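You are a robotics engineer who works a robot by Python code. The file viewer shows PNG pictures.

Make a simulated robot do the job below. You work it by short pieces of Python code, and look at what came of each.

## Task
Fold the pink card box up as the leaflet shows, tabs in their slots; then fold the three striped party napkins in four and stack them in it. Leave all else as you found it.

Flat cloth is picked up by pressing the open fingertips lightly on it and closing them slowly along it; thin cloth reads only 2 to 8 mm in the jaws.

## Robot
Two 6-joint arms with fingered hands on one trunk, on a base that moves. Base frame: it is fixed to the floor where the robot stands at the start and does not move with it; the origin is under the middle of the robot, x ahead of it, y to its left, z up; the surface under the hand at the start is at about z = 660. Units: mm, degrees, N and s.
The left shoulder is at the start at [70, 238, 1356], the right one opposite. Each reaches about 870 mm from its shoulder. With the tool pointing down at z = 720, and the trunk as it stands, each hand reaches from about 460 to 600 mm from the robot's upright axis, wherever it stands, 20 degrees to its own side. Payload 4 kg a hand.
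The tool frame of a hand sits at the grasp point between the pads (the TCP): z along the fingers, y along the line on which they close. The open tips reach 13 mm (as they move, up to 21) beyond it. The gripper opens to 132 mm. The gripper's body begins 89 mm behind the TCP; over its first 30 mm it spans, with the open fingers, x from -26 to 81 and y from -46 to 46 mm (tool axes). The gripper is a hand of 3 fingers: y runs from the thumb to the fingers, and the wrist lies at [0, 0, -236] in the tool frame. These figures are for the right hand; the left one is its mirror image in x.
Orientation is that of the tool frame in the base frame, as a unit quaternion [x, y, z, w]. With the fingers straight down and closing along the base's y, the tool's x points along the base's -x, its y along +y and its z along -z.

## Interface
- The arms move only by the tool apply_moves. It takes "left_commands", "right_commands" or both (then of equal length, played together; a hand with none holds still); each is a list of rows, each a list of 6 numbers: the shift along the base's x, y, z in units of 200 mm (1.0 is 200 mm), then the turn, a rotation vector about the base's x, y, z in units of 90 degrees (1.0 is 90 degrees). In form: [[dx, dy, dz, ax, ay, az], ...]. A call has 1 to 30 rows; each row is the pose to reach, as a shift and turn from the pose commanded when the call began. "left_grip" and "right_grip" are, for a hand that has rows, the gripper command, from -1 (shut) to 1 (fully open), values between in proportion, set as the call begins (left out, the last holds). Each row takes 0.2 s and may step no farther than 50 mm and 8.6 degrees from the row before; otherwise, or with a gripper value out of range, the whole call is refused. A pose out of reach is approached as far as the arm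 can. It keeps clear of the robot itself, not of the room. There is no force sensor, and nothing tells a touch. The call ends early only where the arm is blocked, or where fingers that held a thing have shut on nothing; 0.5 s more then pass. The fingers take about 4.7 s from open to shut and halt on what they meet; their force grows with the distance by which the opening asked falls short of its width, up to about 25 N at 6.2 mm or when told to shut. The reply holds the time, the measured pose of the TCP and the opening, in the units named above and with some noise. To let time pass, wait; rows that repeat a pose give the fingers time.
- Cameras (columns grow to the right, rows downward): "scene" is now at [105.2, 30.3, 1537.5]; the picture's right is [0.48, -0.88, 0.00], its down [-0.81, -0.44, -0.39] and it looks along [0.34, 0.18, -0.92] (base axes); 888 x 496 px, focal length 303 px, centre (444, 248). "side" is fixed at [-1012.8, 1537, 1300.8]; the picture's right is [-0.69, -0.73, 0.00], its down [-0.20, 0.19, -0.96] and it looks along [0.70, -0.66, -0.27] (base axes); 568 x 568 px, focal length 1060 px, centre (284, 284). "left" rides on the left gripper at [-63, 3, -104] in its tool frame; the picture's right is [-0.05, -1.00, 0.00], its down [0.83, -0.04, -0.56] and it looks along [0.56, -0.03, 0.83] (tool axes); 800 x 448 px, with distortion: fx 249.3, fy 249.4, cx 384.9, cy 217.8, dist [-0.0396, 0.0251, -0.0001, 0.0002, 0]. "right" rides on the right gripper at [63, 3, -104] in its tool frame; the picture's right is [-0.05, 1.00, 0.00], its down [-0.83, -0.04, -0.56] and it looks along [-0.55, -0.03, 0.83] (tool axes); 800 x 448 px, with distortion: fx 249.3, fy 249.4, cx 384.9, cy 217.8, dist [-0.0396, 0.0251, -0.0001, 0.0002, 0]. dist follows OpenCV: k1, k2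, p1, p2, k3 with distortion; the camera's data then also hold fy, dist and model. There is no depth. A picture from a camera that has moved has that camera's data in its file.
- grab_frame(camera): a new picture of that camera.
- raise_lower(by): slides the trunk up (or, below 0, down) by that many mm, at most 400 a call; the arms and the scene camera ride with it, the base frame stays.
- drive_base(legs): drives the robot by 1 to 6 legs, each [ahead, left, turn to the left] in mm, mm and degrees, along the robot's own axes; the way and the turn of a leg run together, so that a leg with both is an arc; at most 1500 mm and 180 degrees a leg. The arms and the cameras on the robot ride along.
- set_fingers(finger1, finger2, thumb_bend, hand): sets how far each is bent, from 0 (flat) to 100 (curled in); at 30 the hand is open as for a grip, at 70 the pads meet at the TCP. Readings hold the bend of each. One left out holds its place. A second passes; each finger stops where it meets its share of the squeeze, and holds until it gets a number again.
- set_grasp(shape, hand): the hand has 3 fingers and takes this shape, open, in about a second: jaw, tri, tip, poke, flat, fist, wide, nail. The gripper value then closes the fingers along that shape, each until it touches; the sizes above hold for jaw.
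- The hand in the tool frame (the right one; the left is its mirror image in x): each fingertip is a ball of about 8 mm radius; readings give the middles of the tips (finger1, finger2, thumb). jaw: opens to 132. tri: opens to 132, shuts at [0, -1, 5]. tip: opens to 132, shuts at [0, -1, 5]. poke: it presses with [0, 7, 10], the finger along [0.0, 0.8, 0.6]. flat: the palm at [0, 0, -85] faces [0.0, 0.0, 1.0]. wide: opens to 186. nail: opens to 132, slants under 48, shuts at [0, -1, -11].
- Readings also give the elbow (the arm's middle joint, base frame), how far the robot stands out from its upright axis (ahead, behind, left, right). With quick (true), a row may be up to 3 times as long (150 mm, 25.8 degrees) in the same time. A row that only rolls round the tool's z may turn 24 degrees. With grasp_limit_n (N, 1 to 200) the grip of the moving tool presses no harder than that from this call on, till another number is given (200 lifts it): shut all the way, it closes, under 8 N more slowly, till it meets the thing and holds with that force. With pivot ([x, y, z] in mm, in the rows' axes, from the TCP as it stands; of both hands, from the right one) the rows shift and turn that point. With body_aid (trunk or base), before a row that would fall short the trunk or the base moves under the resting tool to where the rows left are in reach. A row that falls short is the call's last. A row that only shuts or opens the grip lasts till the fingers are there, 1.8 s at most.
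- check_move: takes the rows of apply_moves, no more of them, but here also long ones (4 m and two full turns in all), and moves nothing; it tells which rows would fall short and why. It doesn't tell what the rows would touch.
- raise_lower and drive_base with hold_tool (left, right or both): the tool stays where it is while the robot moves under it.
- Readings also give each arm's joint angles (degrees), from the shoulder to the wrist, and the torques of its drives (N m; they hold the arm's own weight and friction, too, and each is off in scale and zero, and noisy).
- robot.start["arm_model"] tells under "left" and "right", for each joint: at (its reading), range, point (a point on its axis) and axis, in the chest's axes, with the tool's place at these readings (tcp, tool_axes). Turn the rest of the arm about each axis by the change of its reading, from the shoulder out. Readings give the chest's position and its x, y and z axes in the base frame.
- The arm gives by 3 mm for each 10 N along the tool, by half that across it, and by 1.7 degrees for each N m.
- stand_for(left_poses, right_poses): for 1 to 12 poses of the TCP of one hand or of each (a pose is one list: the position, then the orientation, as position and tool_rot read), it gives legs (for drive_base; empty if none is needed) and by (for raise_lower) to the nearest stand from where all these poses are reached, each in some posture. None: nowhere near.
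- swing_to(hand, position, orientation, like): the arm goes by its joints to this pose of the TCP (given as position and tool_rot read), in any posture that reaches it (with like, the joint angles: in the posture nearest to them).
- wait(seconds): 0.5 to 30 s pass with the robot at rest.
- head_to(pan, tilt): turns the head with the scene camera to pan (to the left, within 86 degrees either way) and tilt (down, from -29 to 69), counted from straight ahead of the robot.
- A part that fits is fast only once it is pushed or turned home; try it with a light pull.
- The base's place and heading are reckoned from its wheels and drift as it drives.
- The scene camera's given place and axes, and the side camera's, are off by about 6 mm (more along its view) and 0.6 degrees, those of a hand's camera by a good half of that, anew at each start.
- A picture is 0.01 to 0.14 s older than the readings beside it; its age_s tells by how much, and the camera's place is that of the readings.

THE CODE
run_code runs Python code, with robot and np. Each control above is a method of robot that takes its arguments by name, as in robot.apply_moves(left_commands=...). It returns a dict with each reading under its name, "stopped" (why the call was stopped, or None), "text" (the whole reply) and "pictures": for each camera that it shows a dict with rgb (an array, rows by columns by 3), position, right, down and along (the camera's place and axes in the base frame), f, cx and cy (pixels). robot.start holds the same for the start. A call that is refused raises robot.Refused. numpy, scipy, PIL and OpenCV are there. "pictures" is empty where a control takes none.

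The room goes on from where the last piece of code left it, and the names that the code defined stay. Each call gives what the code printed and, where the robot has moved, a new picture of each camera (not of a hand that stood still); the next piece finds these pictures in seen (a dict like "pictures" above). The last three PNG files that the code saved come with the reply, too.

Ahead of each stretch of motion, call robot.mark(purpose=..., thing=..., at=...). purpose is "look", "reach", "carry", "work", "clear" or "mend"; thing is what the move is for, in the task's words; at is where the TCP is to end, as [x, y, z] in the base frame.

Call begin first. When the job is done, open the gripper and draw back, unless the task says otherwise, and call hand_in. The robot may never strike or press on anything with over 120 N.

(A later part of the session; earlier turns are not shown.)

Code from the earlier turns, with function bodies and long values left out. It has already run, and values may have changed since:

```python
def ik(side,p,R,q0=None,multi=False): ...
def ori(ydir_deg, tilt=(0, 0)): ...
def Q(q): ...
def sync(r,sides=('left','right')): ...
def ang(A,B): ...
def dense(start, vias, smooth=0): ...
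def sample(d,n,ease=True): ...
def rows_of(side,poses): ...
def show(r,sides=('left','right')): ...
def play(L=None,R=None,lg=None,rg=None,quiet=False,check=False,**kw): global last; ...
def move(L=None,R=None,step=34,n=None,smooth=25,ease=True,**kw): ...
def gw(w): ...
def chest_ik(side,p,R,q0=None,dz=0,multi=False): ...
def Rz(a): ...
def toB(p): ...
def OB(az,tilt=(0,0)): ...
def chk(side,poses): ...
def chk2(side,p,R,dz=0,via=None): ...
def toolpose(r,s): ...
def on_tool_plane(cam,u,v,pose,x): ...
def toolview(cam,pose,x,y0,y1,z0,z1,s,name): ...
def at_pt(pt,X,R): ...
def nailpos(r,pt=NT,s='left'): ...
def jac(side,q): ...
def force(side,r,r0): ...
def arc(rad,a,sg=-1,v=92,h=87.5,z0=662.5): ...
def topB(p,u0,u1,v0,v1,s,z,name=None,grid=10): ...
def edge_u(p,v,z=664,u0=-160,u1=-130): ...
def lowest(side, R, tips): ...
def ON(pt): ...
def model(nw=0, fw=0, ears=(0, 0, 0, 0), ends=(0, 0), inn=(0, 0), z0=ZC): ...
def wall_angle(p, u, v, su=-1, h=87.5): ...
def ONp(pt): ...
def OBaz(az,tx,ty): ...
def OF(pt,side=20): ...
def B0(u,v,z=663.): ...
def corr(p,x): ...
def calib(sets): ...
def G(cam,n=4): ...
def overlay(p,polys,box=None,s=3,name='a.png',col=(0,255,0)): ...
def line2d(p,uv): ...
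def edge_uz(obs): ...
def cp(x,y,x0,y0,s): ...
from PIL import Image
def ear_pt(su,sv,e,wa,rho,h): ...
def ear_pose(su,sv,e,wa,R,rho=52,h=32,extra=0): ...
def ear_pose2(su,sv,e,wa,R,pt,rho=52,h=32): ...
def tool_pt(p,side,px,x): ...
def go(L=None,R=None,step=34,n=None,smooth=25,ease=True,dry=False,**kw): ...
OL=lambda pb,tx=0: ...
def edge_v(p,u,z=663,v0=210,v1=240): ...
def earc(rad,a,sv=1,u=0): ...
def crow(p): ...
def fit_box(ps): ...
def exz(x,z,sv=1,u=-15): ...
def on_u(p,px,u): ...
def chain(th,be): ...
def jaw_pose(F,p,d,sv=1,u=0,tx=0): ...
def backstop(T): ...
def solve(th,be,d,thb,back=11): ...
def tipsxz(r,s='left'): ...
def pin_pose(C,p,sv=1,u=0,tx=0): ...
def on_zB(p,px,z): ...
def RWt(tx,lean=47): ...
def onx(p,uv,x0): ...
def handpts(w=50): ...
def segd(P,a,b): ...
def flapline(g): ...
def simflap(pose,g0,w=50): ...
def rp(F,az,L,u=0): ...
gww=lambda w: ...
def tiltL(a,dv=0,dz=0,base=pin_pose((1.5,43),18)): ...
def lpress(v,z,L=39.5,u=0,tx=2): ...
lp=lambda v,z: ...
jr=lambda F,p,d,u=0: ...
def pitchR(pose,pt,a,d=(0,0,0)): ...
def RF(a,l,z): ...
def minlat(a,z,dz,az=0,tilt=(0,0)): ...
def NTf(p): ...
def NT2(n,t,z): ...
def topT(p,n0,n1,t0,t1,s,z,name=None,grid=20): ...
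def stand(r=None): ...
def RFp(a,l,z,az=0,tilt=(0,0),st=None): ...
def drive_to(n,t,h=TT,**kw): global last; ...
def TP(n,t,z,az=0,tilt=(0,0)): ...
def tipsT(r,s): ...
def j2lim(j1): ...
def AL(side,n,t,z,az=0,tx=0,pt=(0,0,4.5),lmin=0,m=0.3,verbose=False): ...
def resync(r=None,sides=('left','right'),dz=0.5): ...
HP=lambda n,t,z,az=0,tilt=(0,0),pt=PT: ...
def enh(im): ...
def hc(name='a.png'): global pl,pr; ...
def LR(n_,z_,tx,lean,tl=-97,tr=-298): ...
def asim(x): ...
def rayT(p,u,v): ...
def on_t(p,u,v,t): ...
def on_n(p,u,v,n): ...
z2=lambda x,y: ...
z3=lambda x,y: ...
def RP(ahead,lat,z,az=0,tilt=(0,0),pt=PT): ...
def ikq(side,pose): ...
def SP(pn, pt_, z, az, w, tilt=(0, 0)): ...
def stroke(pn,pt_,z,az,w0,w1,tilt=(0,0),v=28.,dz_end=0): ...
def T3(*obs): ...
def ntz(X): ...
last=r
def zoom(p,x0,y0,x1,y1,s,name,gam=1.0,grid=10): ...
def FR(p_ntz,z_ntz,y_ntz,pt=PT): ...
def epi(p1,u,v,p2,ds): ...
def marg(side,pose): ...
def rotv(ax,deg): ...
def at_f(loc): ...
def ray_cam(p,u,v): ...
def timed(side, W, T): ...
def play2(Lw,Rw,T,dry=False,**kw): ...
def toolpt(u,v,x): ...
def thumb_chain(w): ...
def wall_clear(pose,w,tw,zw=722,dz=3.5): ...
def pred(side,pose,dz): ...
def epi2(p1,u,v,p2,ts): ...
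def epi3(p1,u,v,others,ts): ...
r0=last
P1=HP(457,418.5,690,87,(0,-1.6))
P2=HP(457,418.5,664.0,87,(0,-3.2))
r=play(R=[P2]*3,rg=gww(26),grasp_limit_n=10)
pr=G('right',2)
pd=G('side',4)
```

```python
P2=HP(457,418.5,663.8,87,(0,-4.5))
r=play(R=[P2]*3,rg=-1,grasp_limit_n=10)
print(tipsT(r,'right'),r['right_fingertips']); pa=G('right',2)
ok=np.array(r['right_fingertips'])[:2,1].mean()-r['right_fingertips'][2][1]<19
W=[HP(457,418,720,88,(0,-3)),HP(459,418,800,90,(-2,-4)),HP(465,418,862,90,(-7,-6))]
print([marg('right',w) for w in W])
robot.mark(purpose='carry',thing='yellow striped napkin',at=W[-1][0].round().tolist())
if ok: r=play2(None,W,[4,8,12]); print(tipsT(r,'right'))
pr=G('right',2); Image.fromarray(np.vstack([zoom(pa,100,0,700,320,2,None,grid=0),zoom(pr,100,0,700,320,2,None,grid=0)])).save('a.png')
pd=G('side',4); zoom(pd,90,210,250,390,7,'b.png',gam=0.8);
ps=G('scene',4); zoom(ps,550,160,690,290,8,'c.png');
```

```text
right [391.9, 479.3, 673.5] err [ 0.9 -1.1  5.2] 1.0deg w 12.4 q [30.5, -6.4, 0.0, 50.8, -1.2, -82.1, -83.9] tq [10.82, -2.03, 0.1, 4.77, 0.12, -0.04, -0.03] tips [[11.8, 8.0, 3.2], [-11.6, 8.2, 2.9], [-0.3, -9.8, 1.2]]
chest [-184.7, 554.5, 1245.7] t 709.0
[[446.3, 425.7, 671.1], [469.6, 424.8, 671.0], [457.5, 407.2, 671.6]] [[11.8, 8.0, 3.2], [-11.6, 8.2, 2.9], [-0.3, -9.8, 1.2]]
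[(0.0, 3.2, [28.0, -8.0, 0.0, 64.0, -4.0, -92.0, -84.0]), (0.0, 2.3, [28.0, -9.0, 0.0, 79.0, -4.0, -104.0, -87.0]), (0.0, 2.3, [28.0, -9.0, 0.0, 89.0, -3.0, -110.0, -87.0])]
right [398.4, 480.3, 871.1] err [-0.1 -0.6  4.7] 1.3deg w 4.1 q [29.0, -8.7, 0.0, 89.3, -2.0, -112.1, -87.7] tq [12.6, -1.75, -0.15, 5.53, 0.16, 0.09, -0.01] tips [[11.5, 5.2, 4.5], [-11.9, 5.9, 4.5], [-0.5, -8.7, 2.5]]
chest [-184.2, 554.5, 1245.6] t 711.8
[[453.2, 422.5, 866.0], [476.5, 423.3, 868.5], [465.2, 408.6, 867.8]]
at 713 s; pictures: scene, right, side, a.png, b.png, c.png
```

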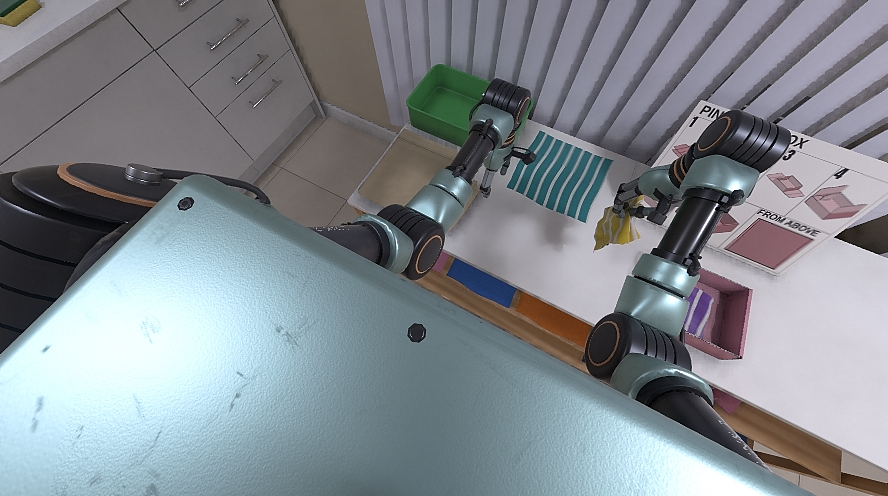

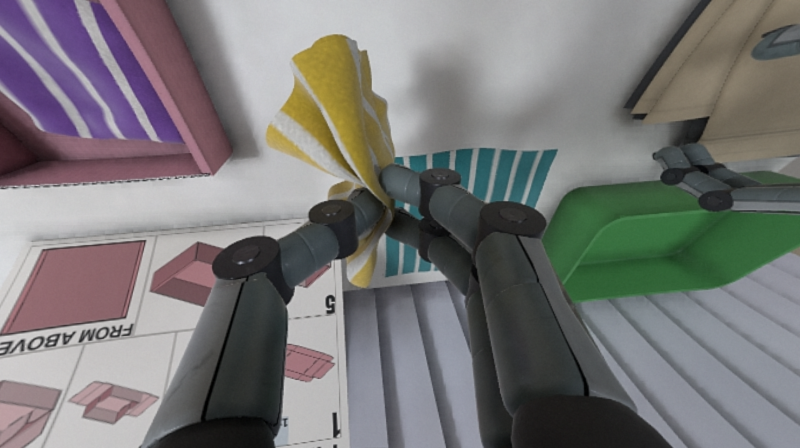

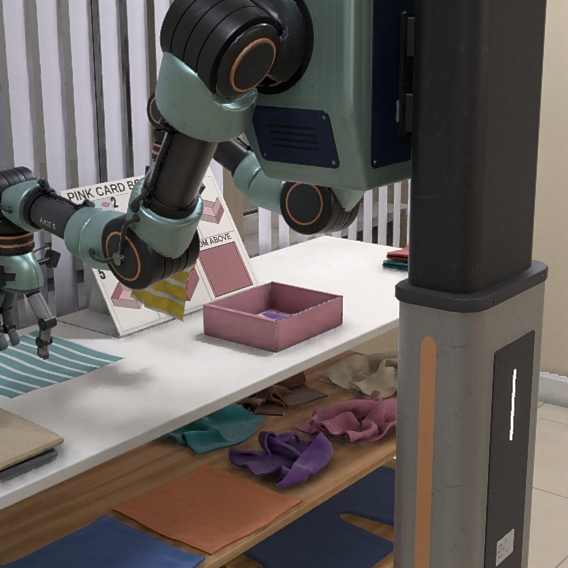

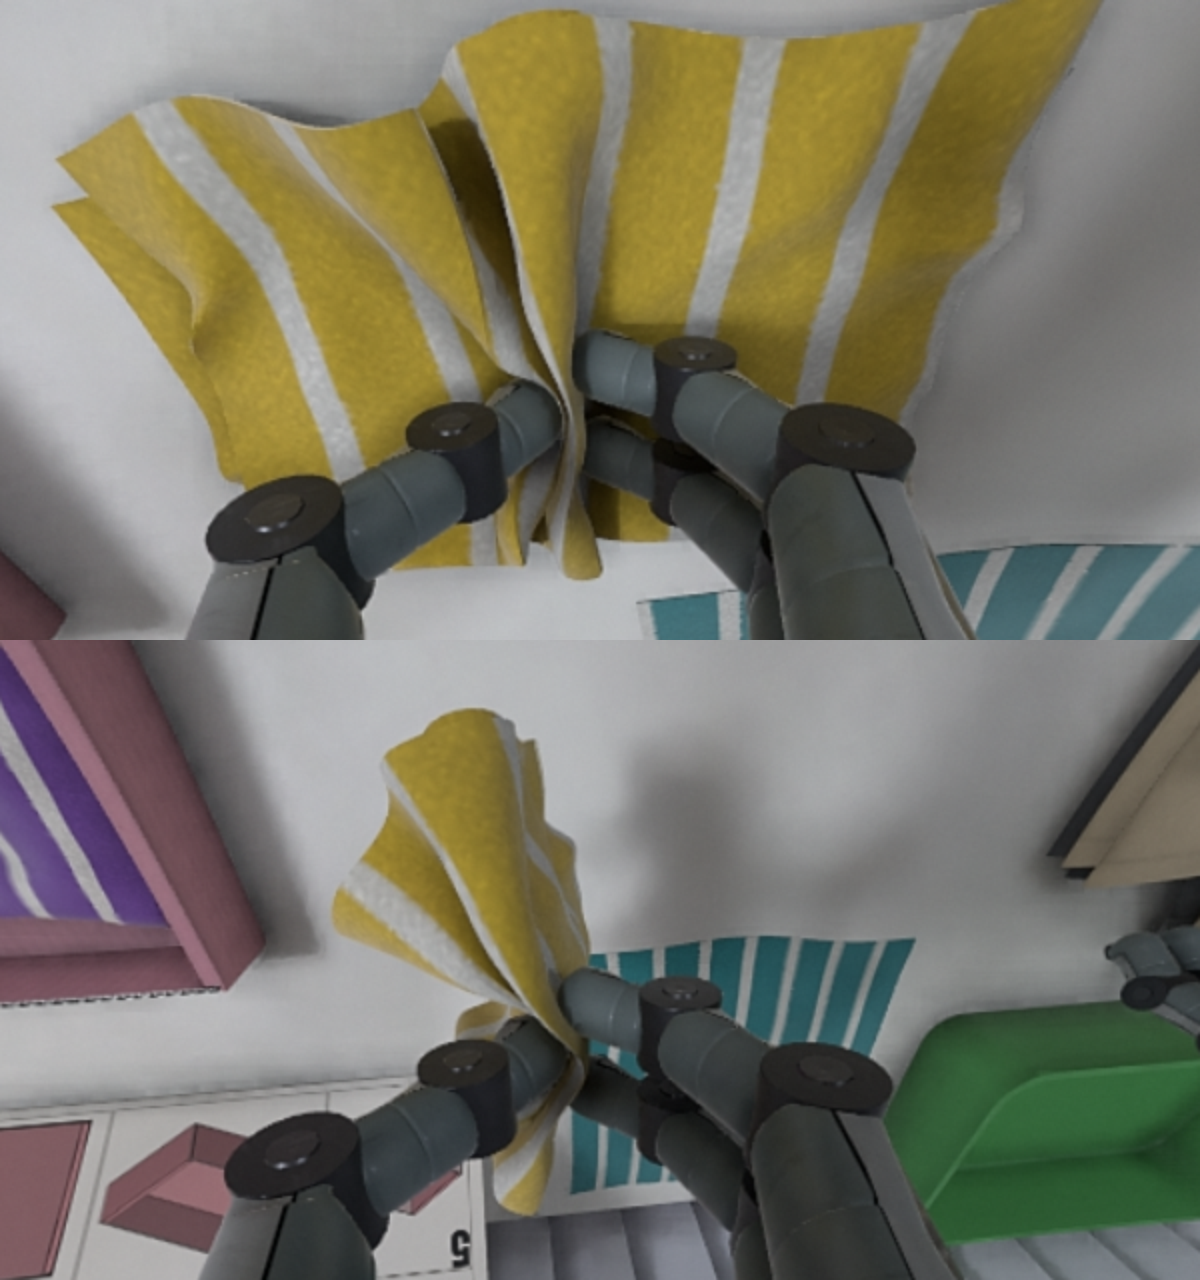

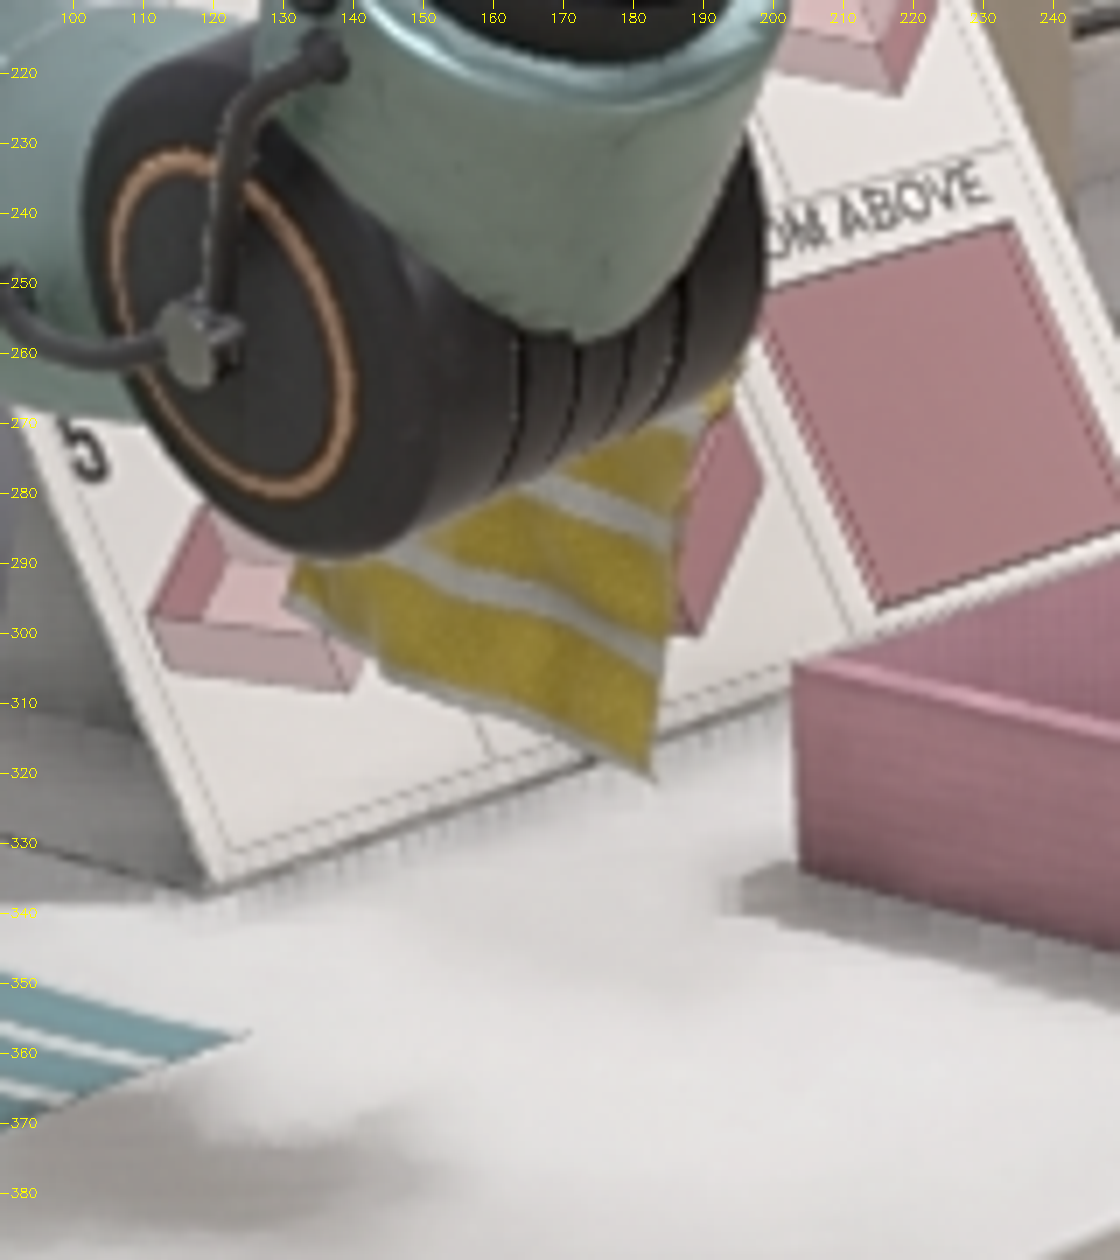

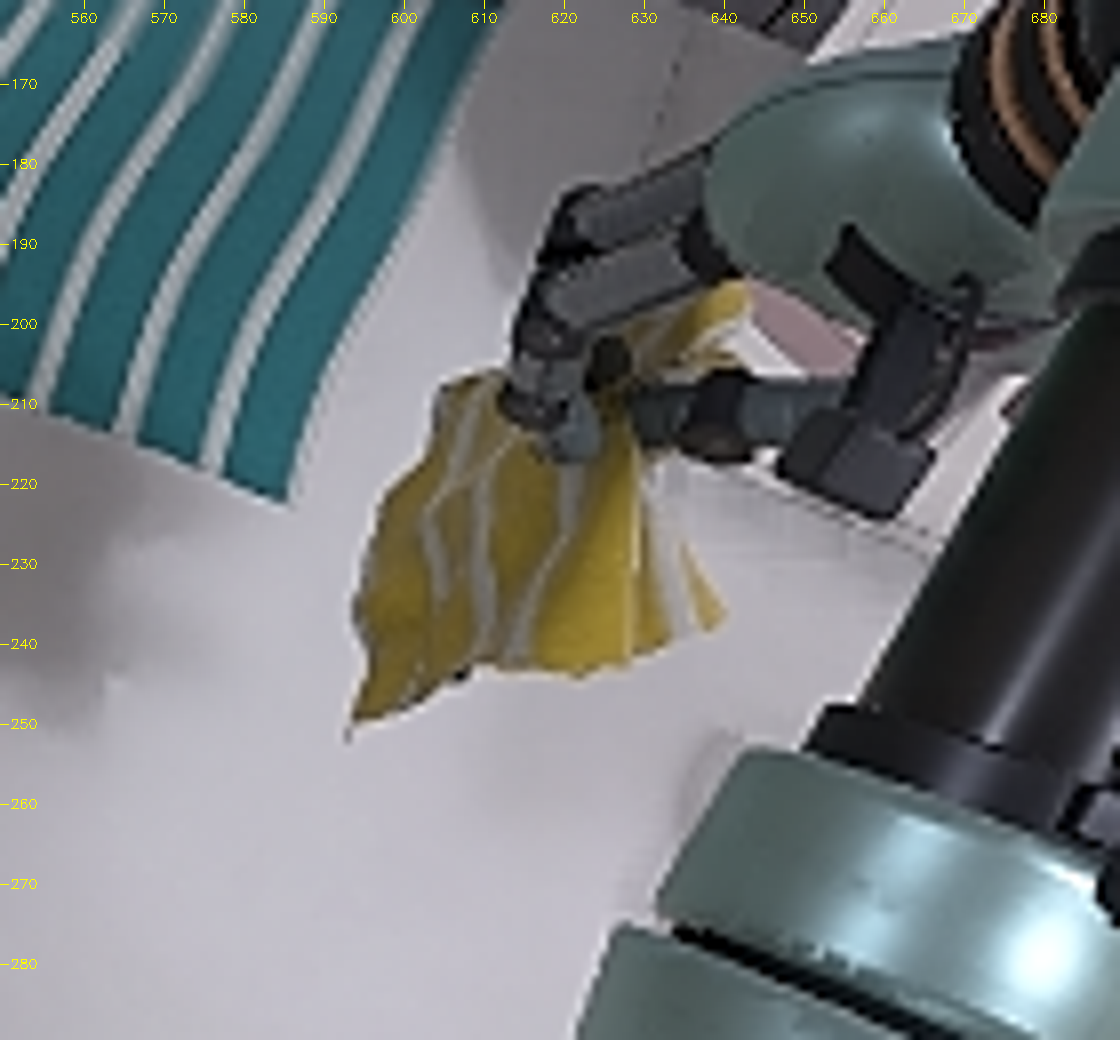

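```python
X,e=T3((pd,183,321.5),(ps,593,252)); print(ntz(X),np.round(e,1).tolist())
X2,e=T3((pd,130,295),(ps,604,208)); print(ntz(X2),np.round(e,1).tolist())
robot.mark(purpose='carry',thing='yellow striped napkin to the box',at=NT2(428,226,866).round().tolist())
if X[2]>730:
    r=drive_to(-141,384); resync()
    ps=G('scene',4); pr=G('right',3); pd=G('side',4)
    print(tipsT(r,'right'))
    Image.fromarray(np.hstack([topT(ps,310,540,30,280,3,722,None,20),topT(pr,310,540,30,280,3,722,None,20)])).save('b.png')
    zoom(pd,180,190,360,370,6,'a.png',gam=0.8); zoom(ps,560,170,700,310,8,'c.png');
```

```text
[416.3 416.7 747.5] [[-0.1, 0.0], [0.0, 0.1]]
[521.1 438.1 781.4] [[-0.2, -0.1], [0.0, 0.2]]
leg [-37.3, -192.3, 0.3] now [-142.7  378.7] 8.7 None
left [349.1, 570.1, 776.3] err [ 3.2 -4.6 -0.2] 1.0deg w 61.6 q [29.5, -11.8, 0.0, 70.2, -7.4, -98.9, 5.1] tq [16.56, -3.09, 0.5, 3.78, 0.01, 0.01, -0.02] tips [[-11.8, 38.8, 5.1], [12.1, 38.6, 5.0], [-0.3, -40.2, 4.3]]
right [390.4, 281.0, 870.2] err [ 1.4 -4.9  3.8] 1.2deg w 3.8 q [28.9, -8.6, 0.0, 89.3, -1.9, -112.1, -87.7] tq [12.09, -1.94, -0.12, 5.62, 0.19, 0.14, -0.02] tips [[11.5, 5.2, 4.5], [-11.9, 5.9, 4.5], [0.3, -7.8, 1.8]]
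chest [-192.1, 352.5, 1245.6] t 714.8
[[416.2, 226.5, 865.1], [439.4, 227.4, 867.6], [427.3, 213.4, 867.5]]
at 715 s; pictures: scene, right, left, side, b.png, a.png, c.png
```

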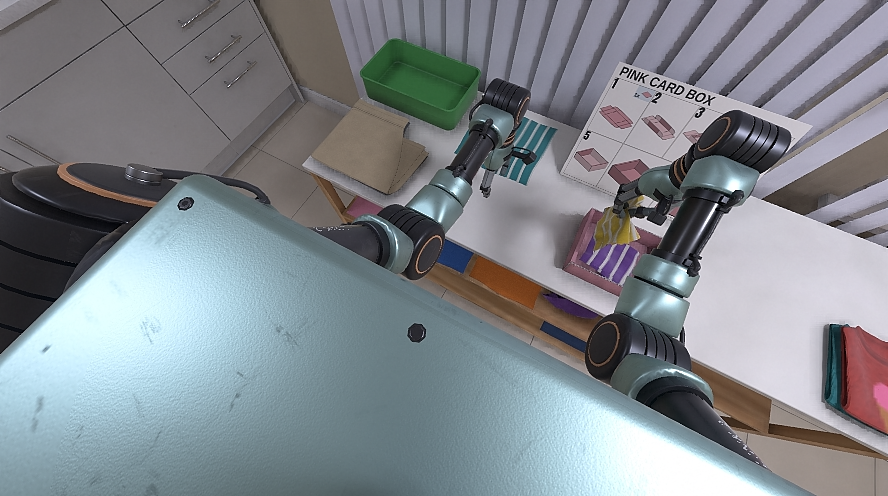

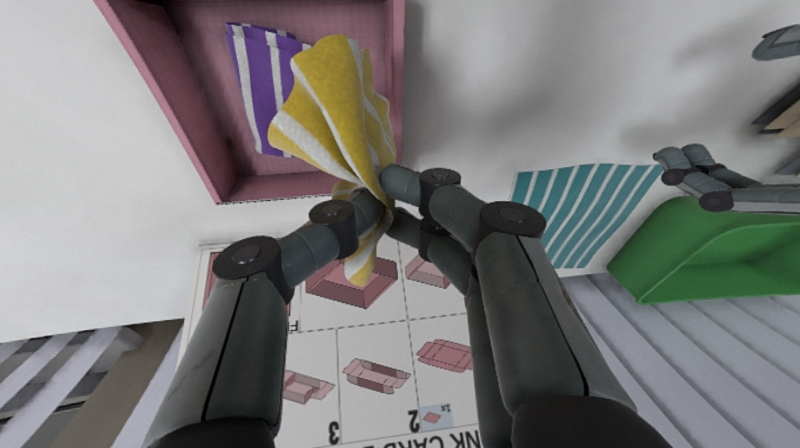

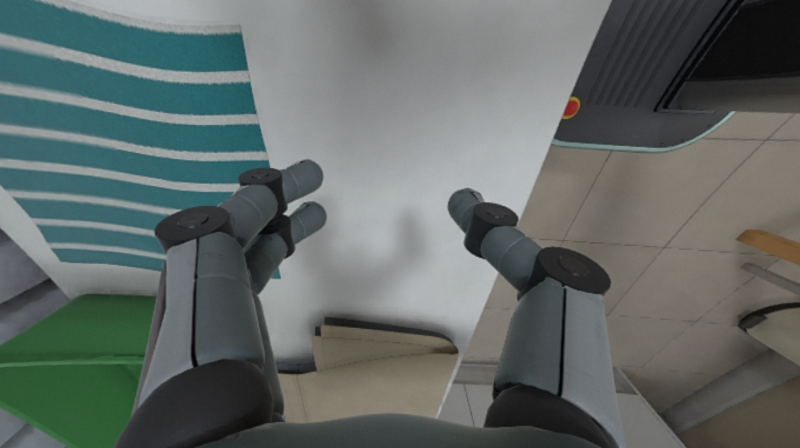

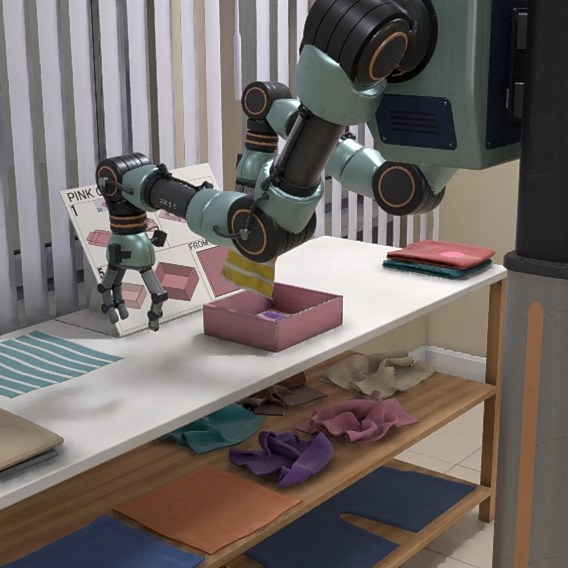

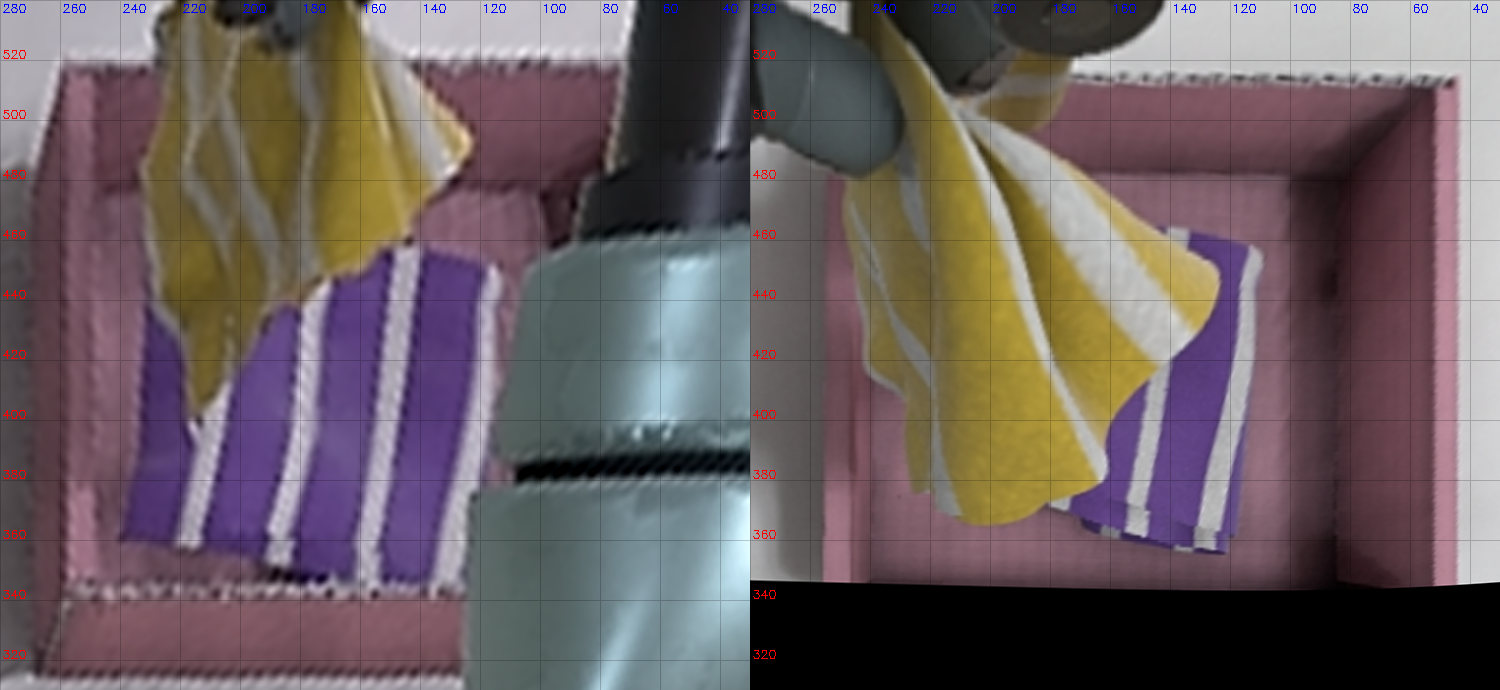

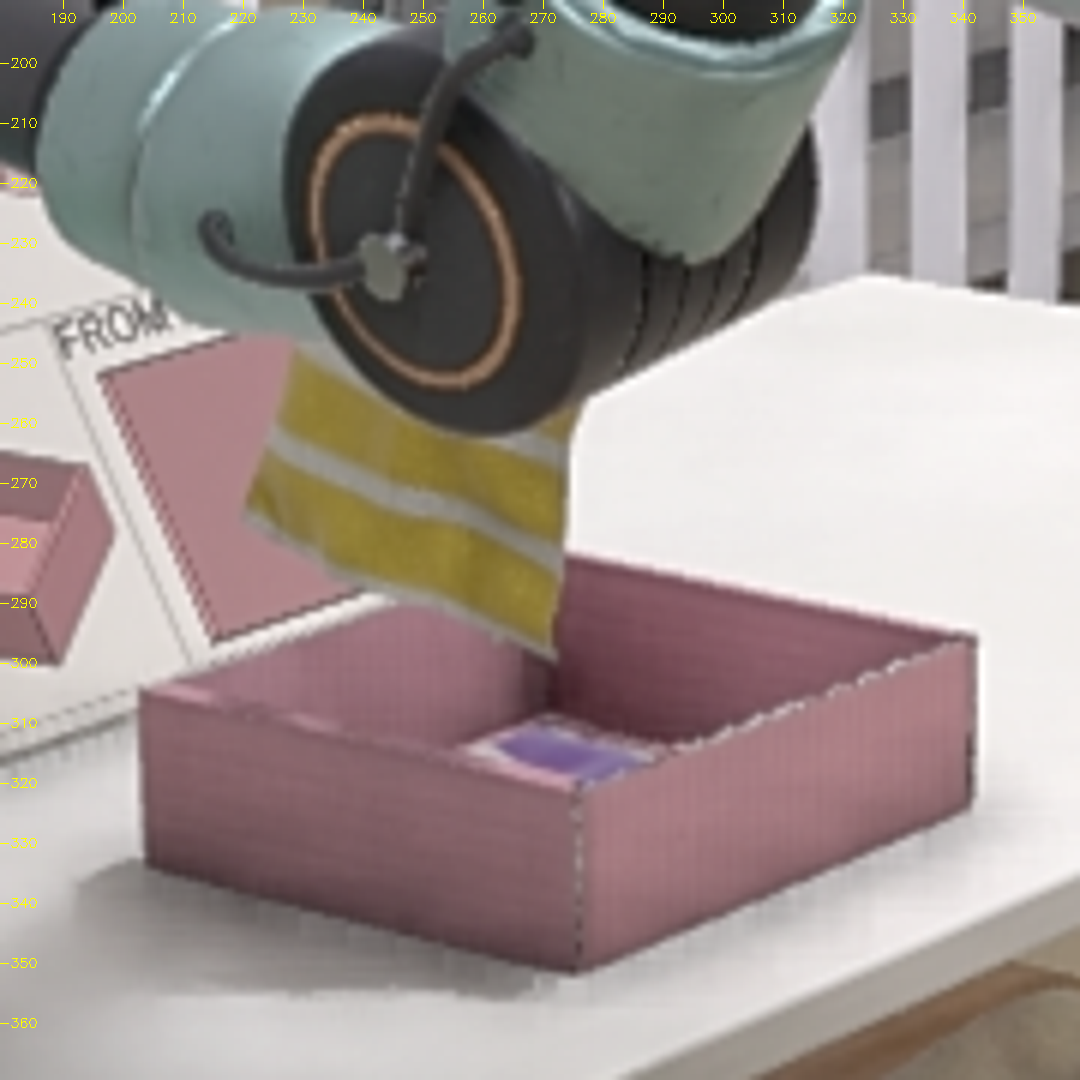

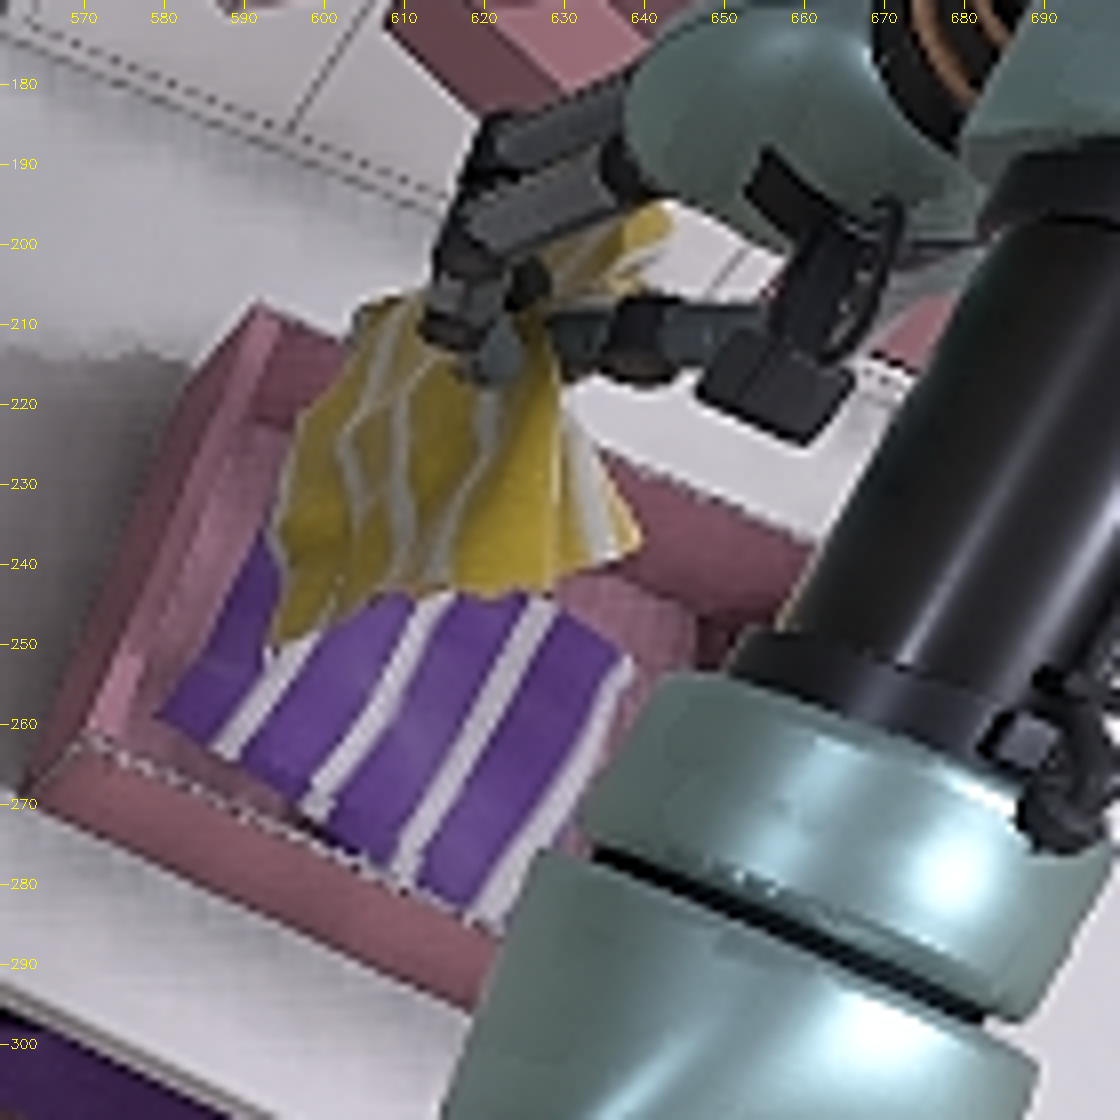

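```python
way=[(433,217,822,(-2,-9)),(440,211,783,(3,-14)),(441,186,747,(3,-18)),(441,158,716,(3,-20)),(440,135,695,(3,-19))]
W=[HP(n,t,z,90,tl) for n,t,z,tl in way]
for w in W: print(marg('right',w),wall_clear(w,5,51,dz=4.2))
T=[3,6,9,12,15]
play2(None,W,T,dry=True)
robot.mark(purpose='carry',thing='yellow striped napkin into the box',at=W[-1][0].round().tolist())
r=play2(None,W,T); print(tipsT(r,'right'))
ps=G('scene',4); pr=G('right',3); pd=G('side',4)
zoom(pr,150,0,650,300,3,'a.png',grid=0); zoom(ps,550,195,690,315,9,'b.png'); 
Image.fromarray(np.hstack([topT(ps,310,540,30,280,3,690,None,20),topT(pr,310,540,30,280,3,690,None,20)])).save('c.png')
```

```text
(0.0, 6.6, [30.0, -5.0, 0.0, 79.0, 4.0, -107.0, -86.0]) 174.1
(0.0, 12.1, [34.0, -1.0, 0.0, 64.0, 13.0, -101.0, -87.0]) 135.6
(0.0, 16.8, [35.0, 3.0, 0.0, 56.0, 21.0, -95.0, -91.0]) 88.8
(0.0, 20.9, [37.0, 7.0, 0.0, 47.0, 25.0, -88.0, -96.0]) 46.2
(0.0, 23.2, [39.0, 8.0, 0.0, 39.0, 25.0, -84.0, -99.0]) 17.5
in reach
right [416.0, 198.8, 703.1] err [-0.   2.4  3.9] 1.2deg w 3.8 q [39.2, 8.4, 0.0, 39.0, 25.3, -85.3, -99.4] tq [13.66, 1.75, -0.03, 5.71, 0.25, -0.14, -0.01] tips [[11.5, 5.2, 4.5], [-11.9, 5.9, 4.5], [0.3, -7.8, 1.8]]
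chest [-191.7, 353.4, 1245.6] t 719.5
[[428.8, 142.1, 701.4], [452.1, 143.2, 700.0], [440.1, 129.1, 698.9]]
at 719 s; pictures: scene, right, side, a.png, b.png, c.png
```

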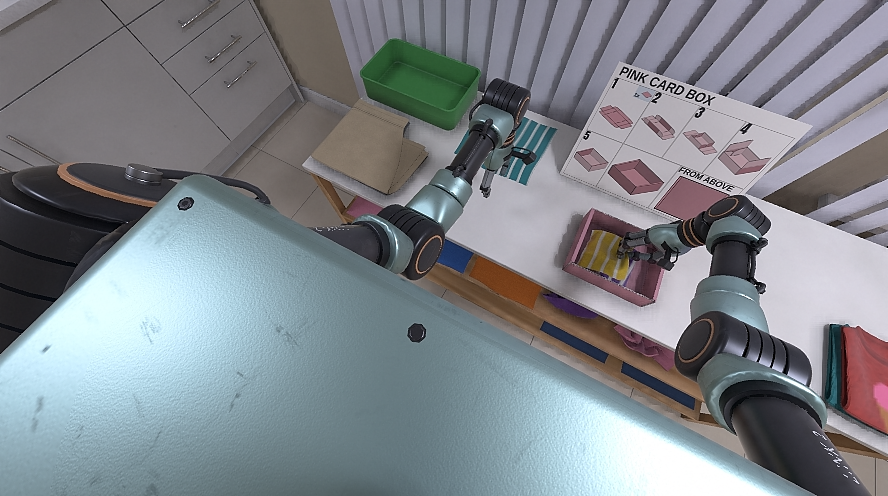

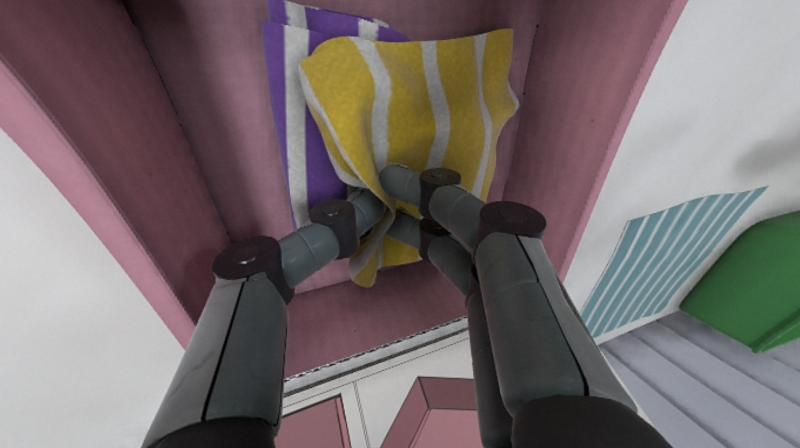

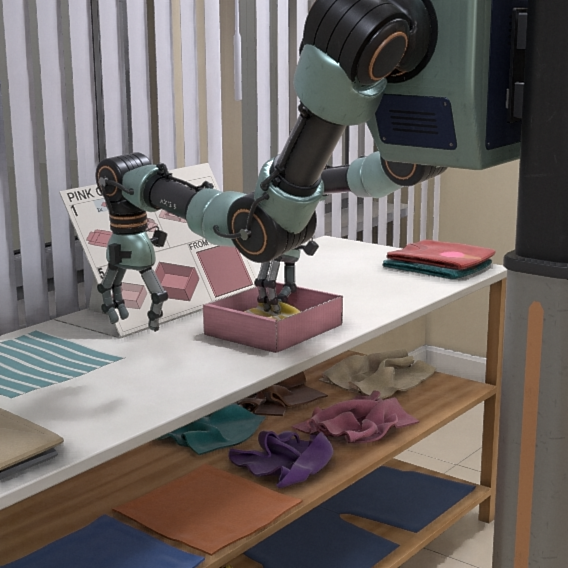

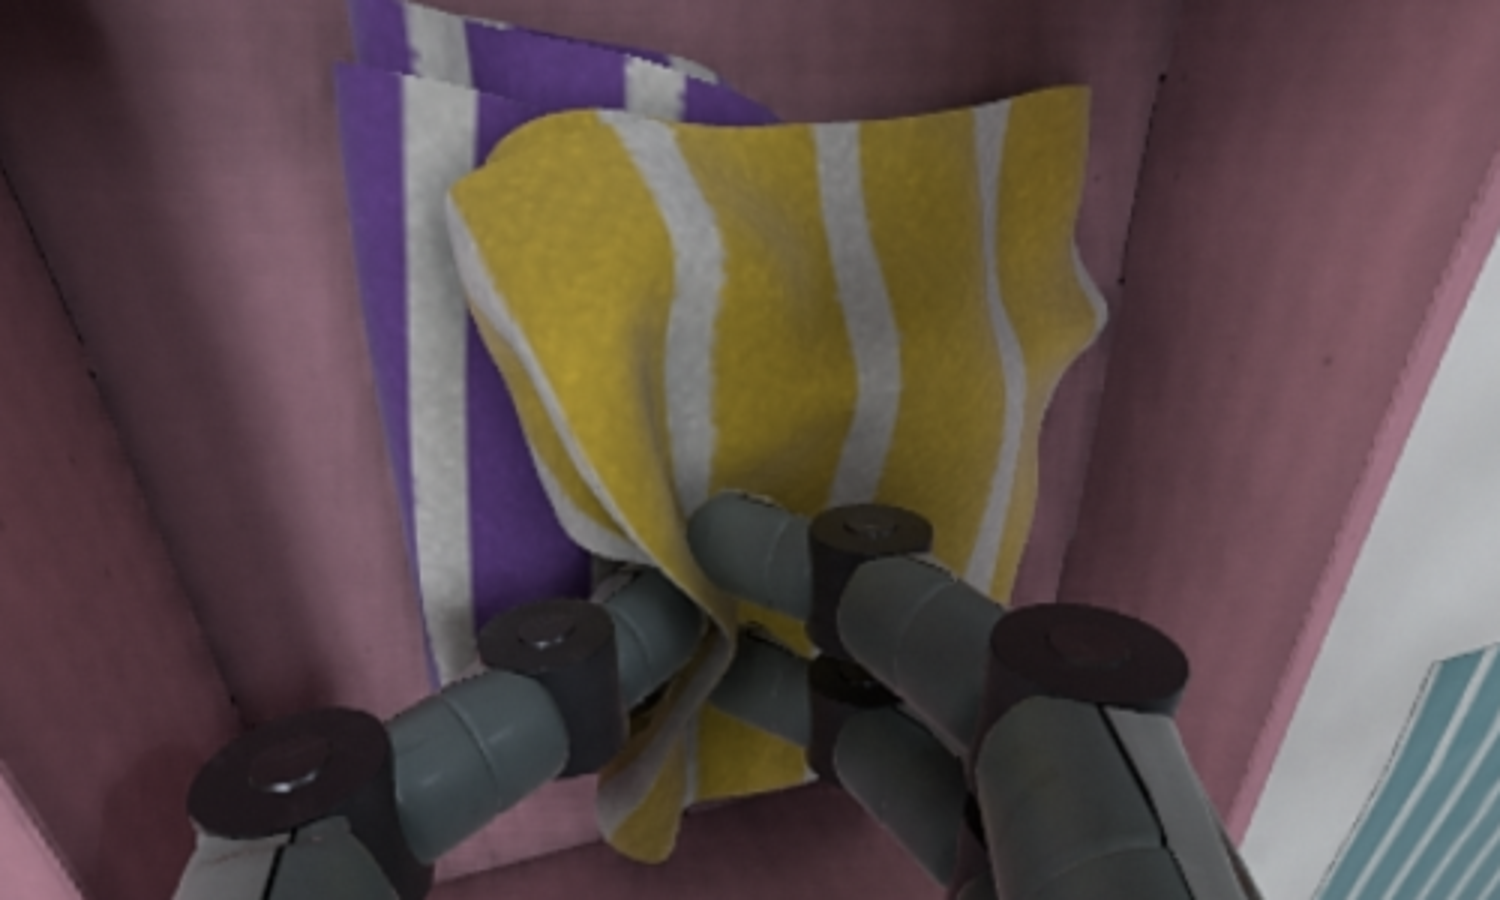

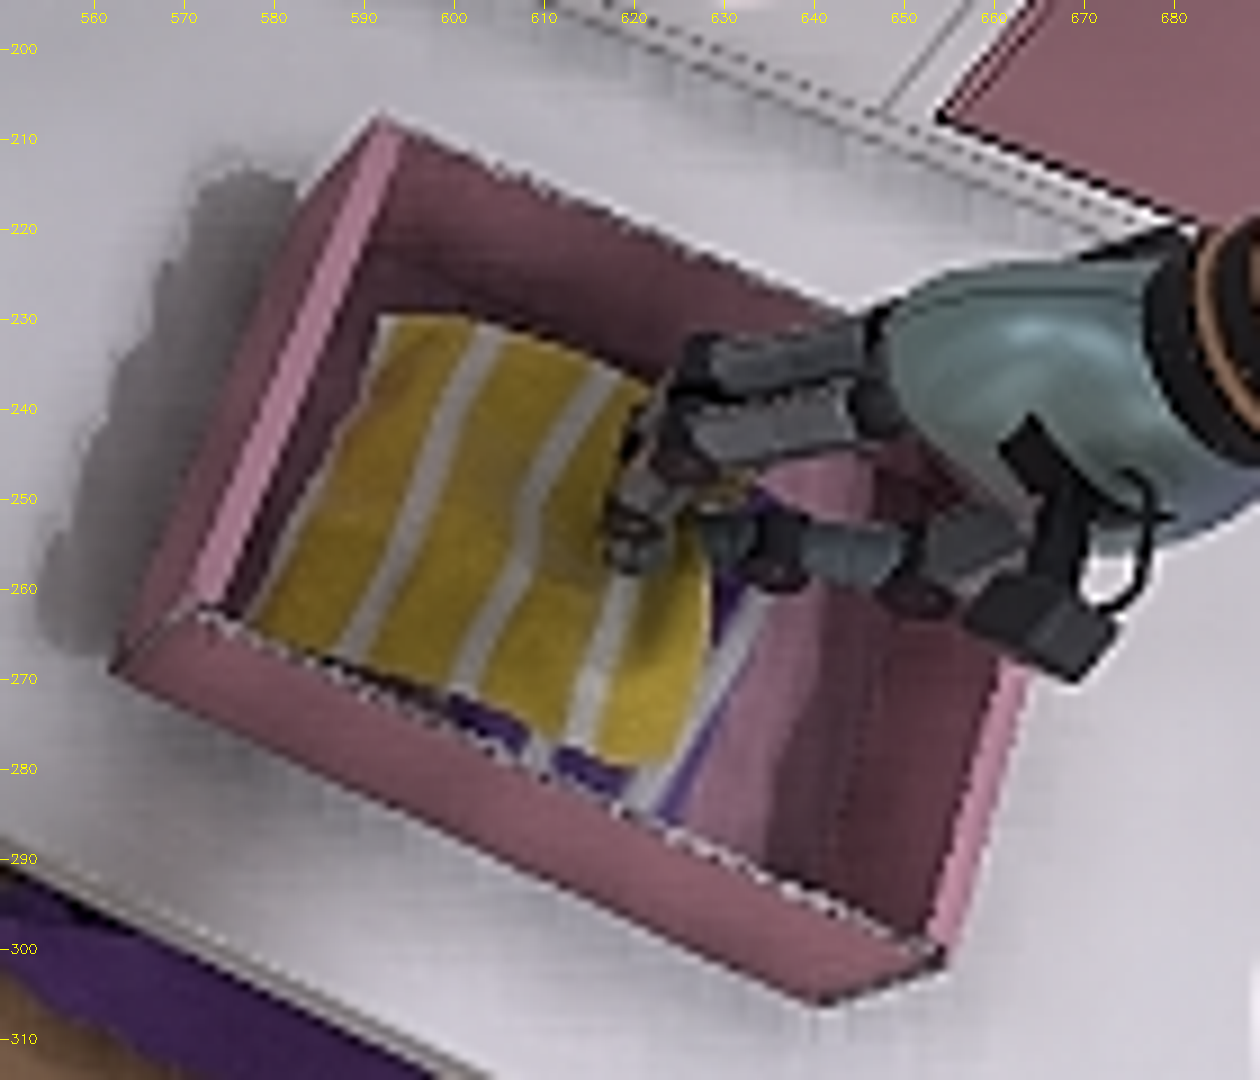

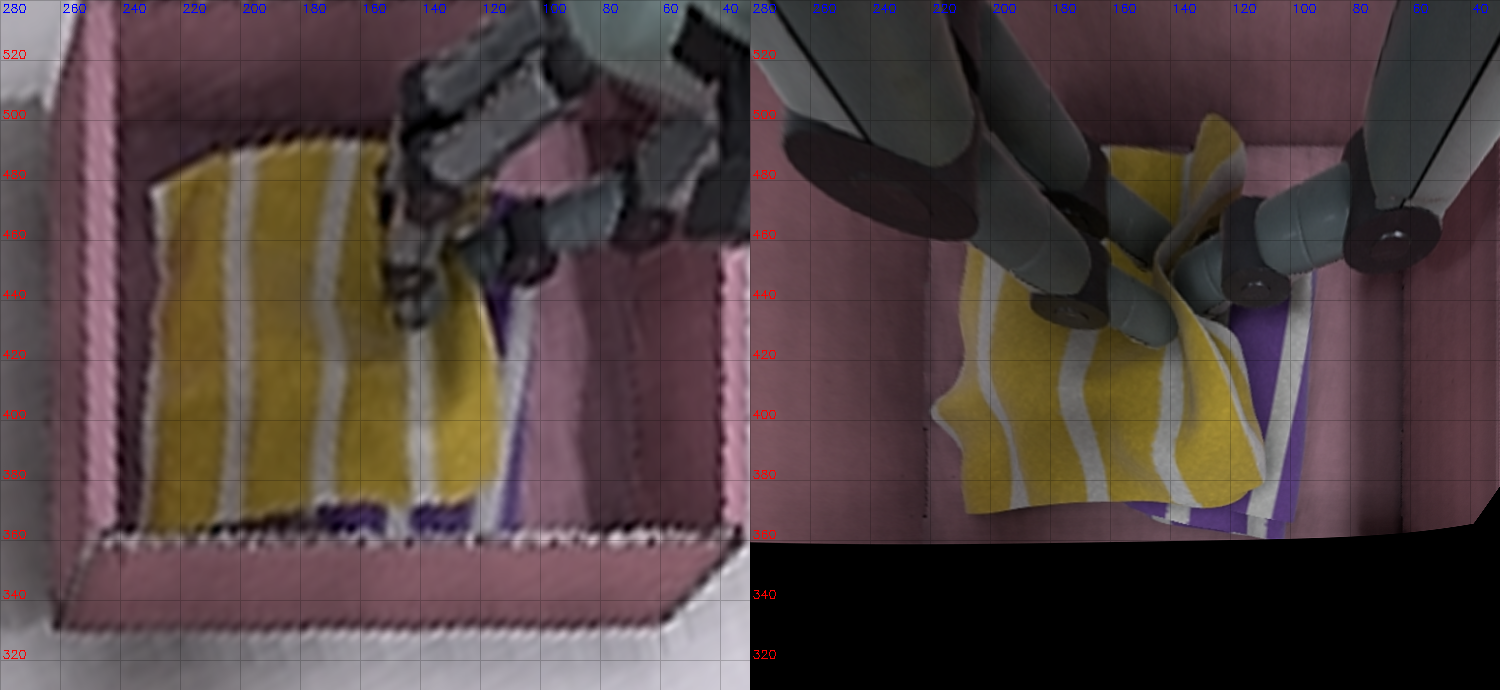

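```python
old=[(127,683,-11),(118,688,-1),(109,699,5),(106,728,3),(120,775,0)]
print([wall_clear(HP(437,t,z,90,(3,ty)),w,51,dz=4.2) for (t,z,ty),w in zip(old,(17,36,46,46,46))])
new=[(129,696,-10),(120,701,0),(113,712,6),(112,740,4),(124,782,0)]
W=[HP(440,t,z,90,(3,ty)) for t,z,ty in new]
T=[3,7,9,12,15]
S=timed('right',W,T)
print([wall_clear(p,min(42,6+5.6*(k+2)),50,dz=4.2) for k,p in enumerate(S)])
print([marg('right',w)[:2] for w in W])
```

```text
[9.3, 9.9, 8.3, 17.4, 59.5]
[15.0, 14.8, 15.9, 16.5, 16.5, 17.1, 17.9, 18.5, 20.4, 23.0, 26.7, 31.9, 40.9, 53.9, 69.4]
[(0.0, 19.8), (0.0, 16.1), (0.0, 14.1), (0.0, 14.9), (0.0, 15.6)]
at 719 s; pictures: none, as the robot has not moved
```

```python
robot.mark(purpose='clear',thing='yellow striped napkin',at=W[-1][0].round().tolist())
r=play2(None,W,T,rg=gww(42)); print(tipsT(r,'right'))
ps=G('scene',4); pr=G('right',3); pd=G('side',4)
zoom(pr,200,0,600,260,4,'a.png',grid=0); zoom(pd,190,240,360,360,7,'b.png'); 
Image.fromarray(np.hstack([topT(ps,310,540,30,280,3,690,None,20),topT(pr,310,540,30,280,3,690,None,20)])).save('c.png')
```

```text
right [416.9, 189.0, 790.7] err [-0.5  2.   4.2] 1.4deg w 41.6 q [35.2, 2.2, 0.0, 65.0, 1.9, -104.4, -90.9] tq [13.97, 0.72, 0.05, 6.02, 0.06, -0.03, -0.04] tips [[12.0, 29.3, 4.5], [-12.1, 29.1, 5.3], [0.5, -30.0, 3.7]]
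chest [-191.7, 353.5, 1245.6] t 723.0
[[427.5, 155.3, 787.2], [451.5, 155.3, 784.6], [439.5, 96.1, 786.9]]
at 723 s; pictures: scene, right, side, a.png, b.png, c.png
```

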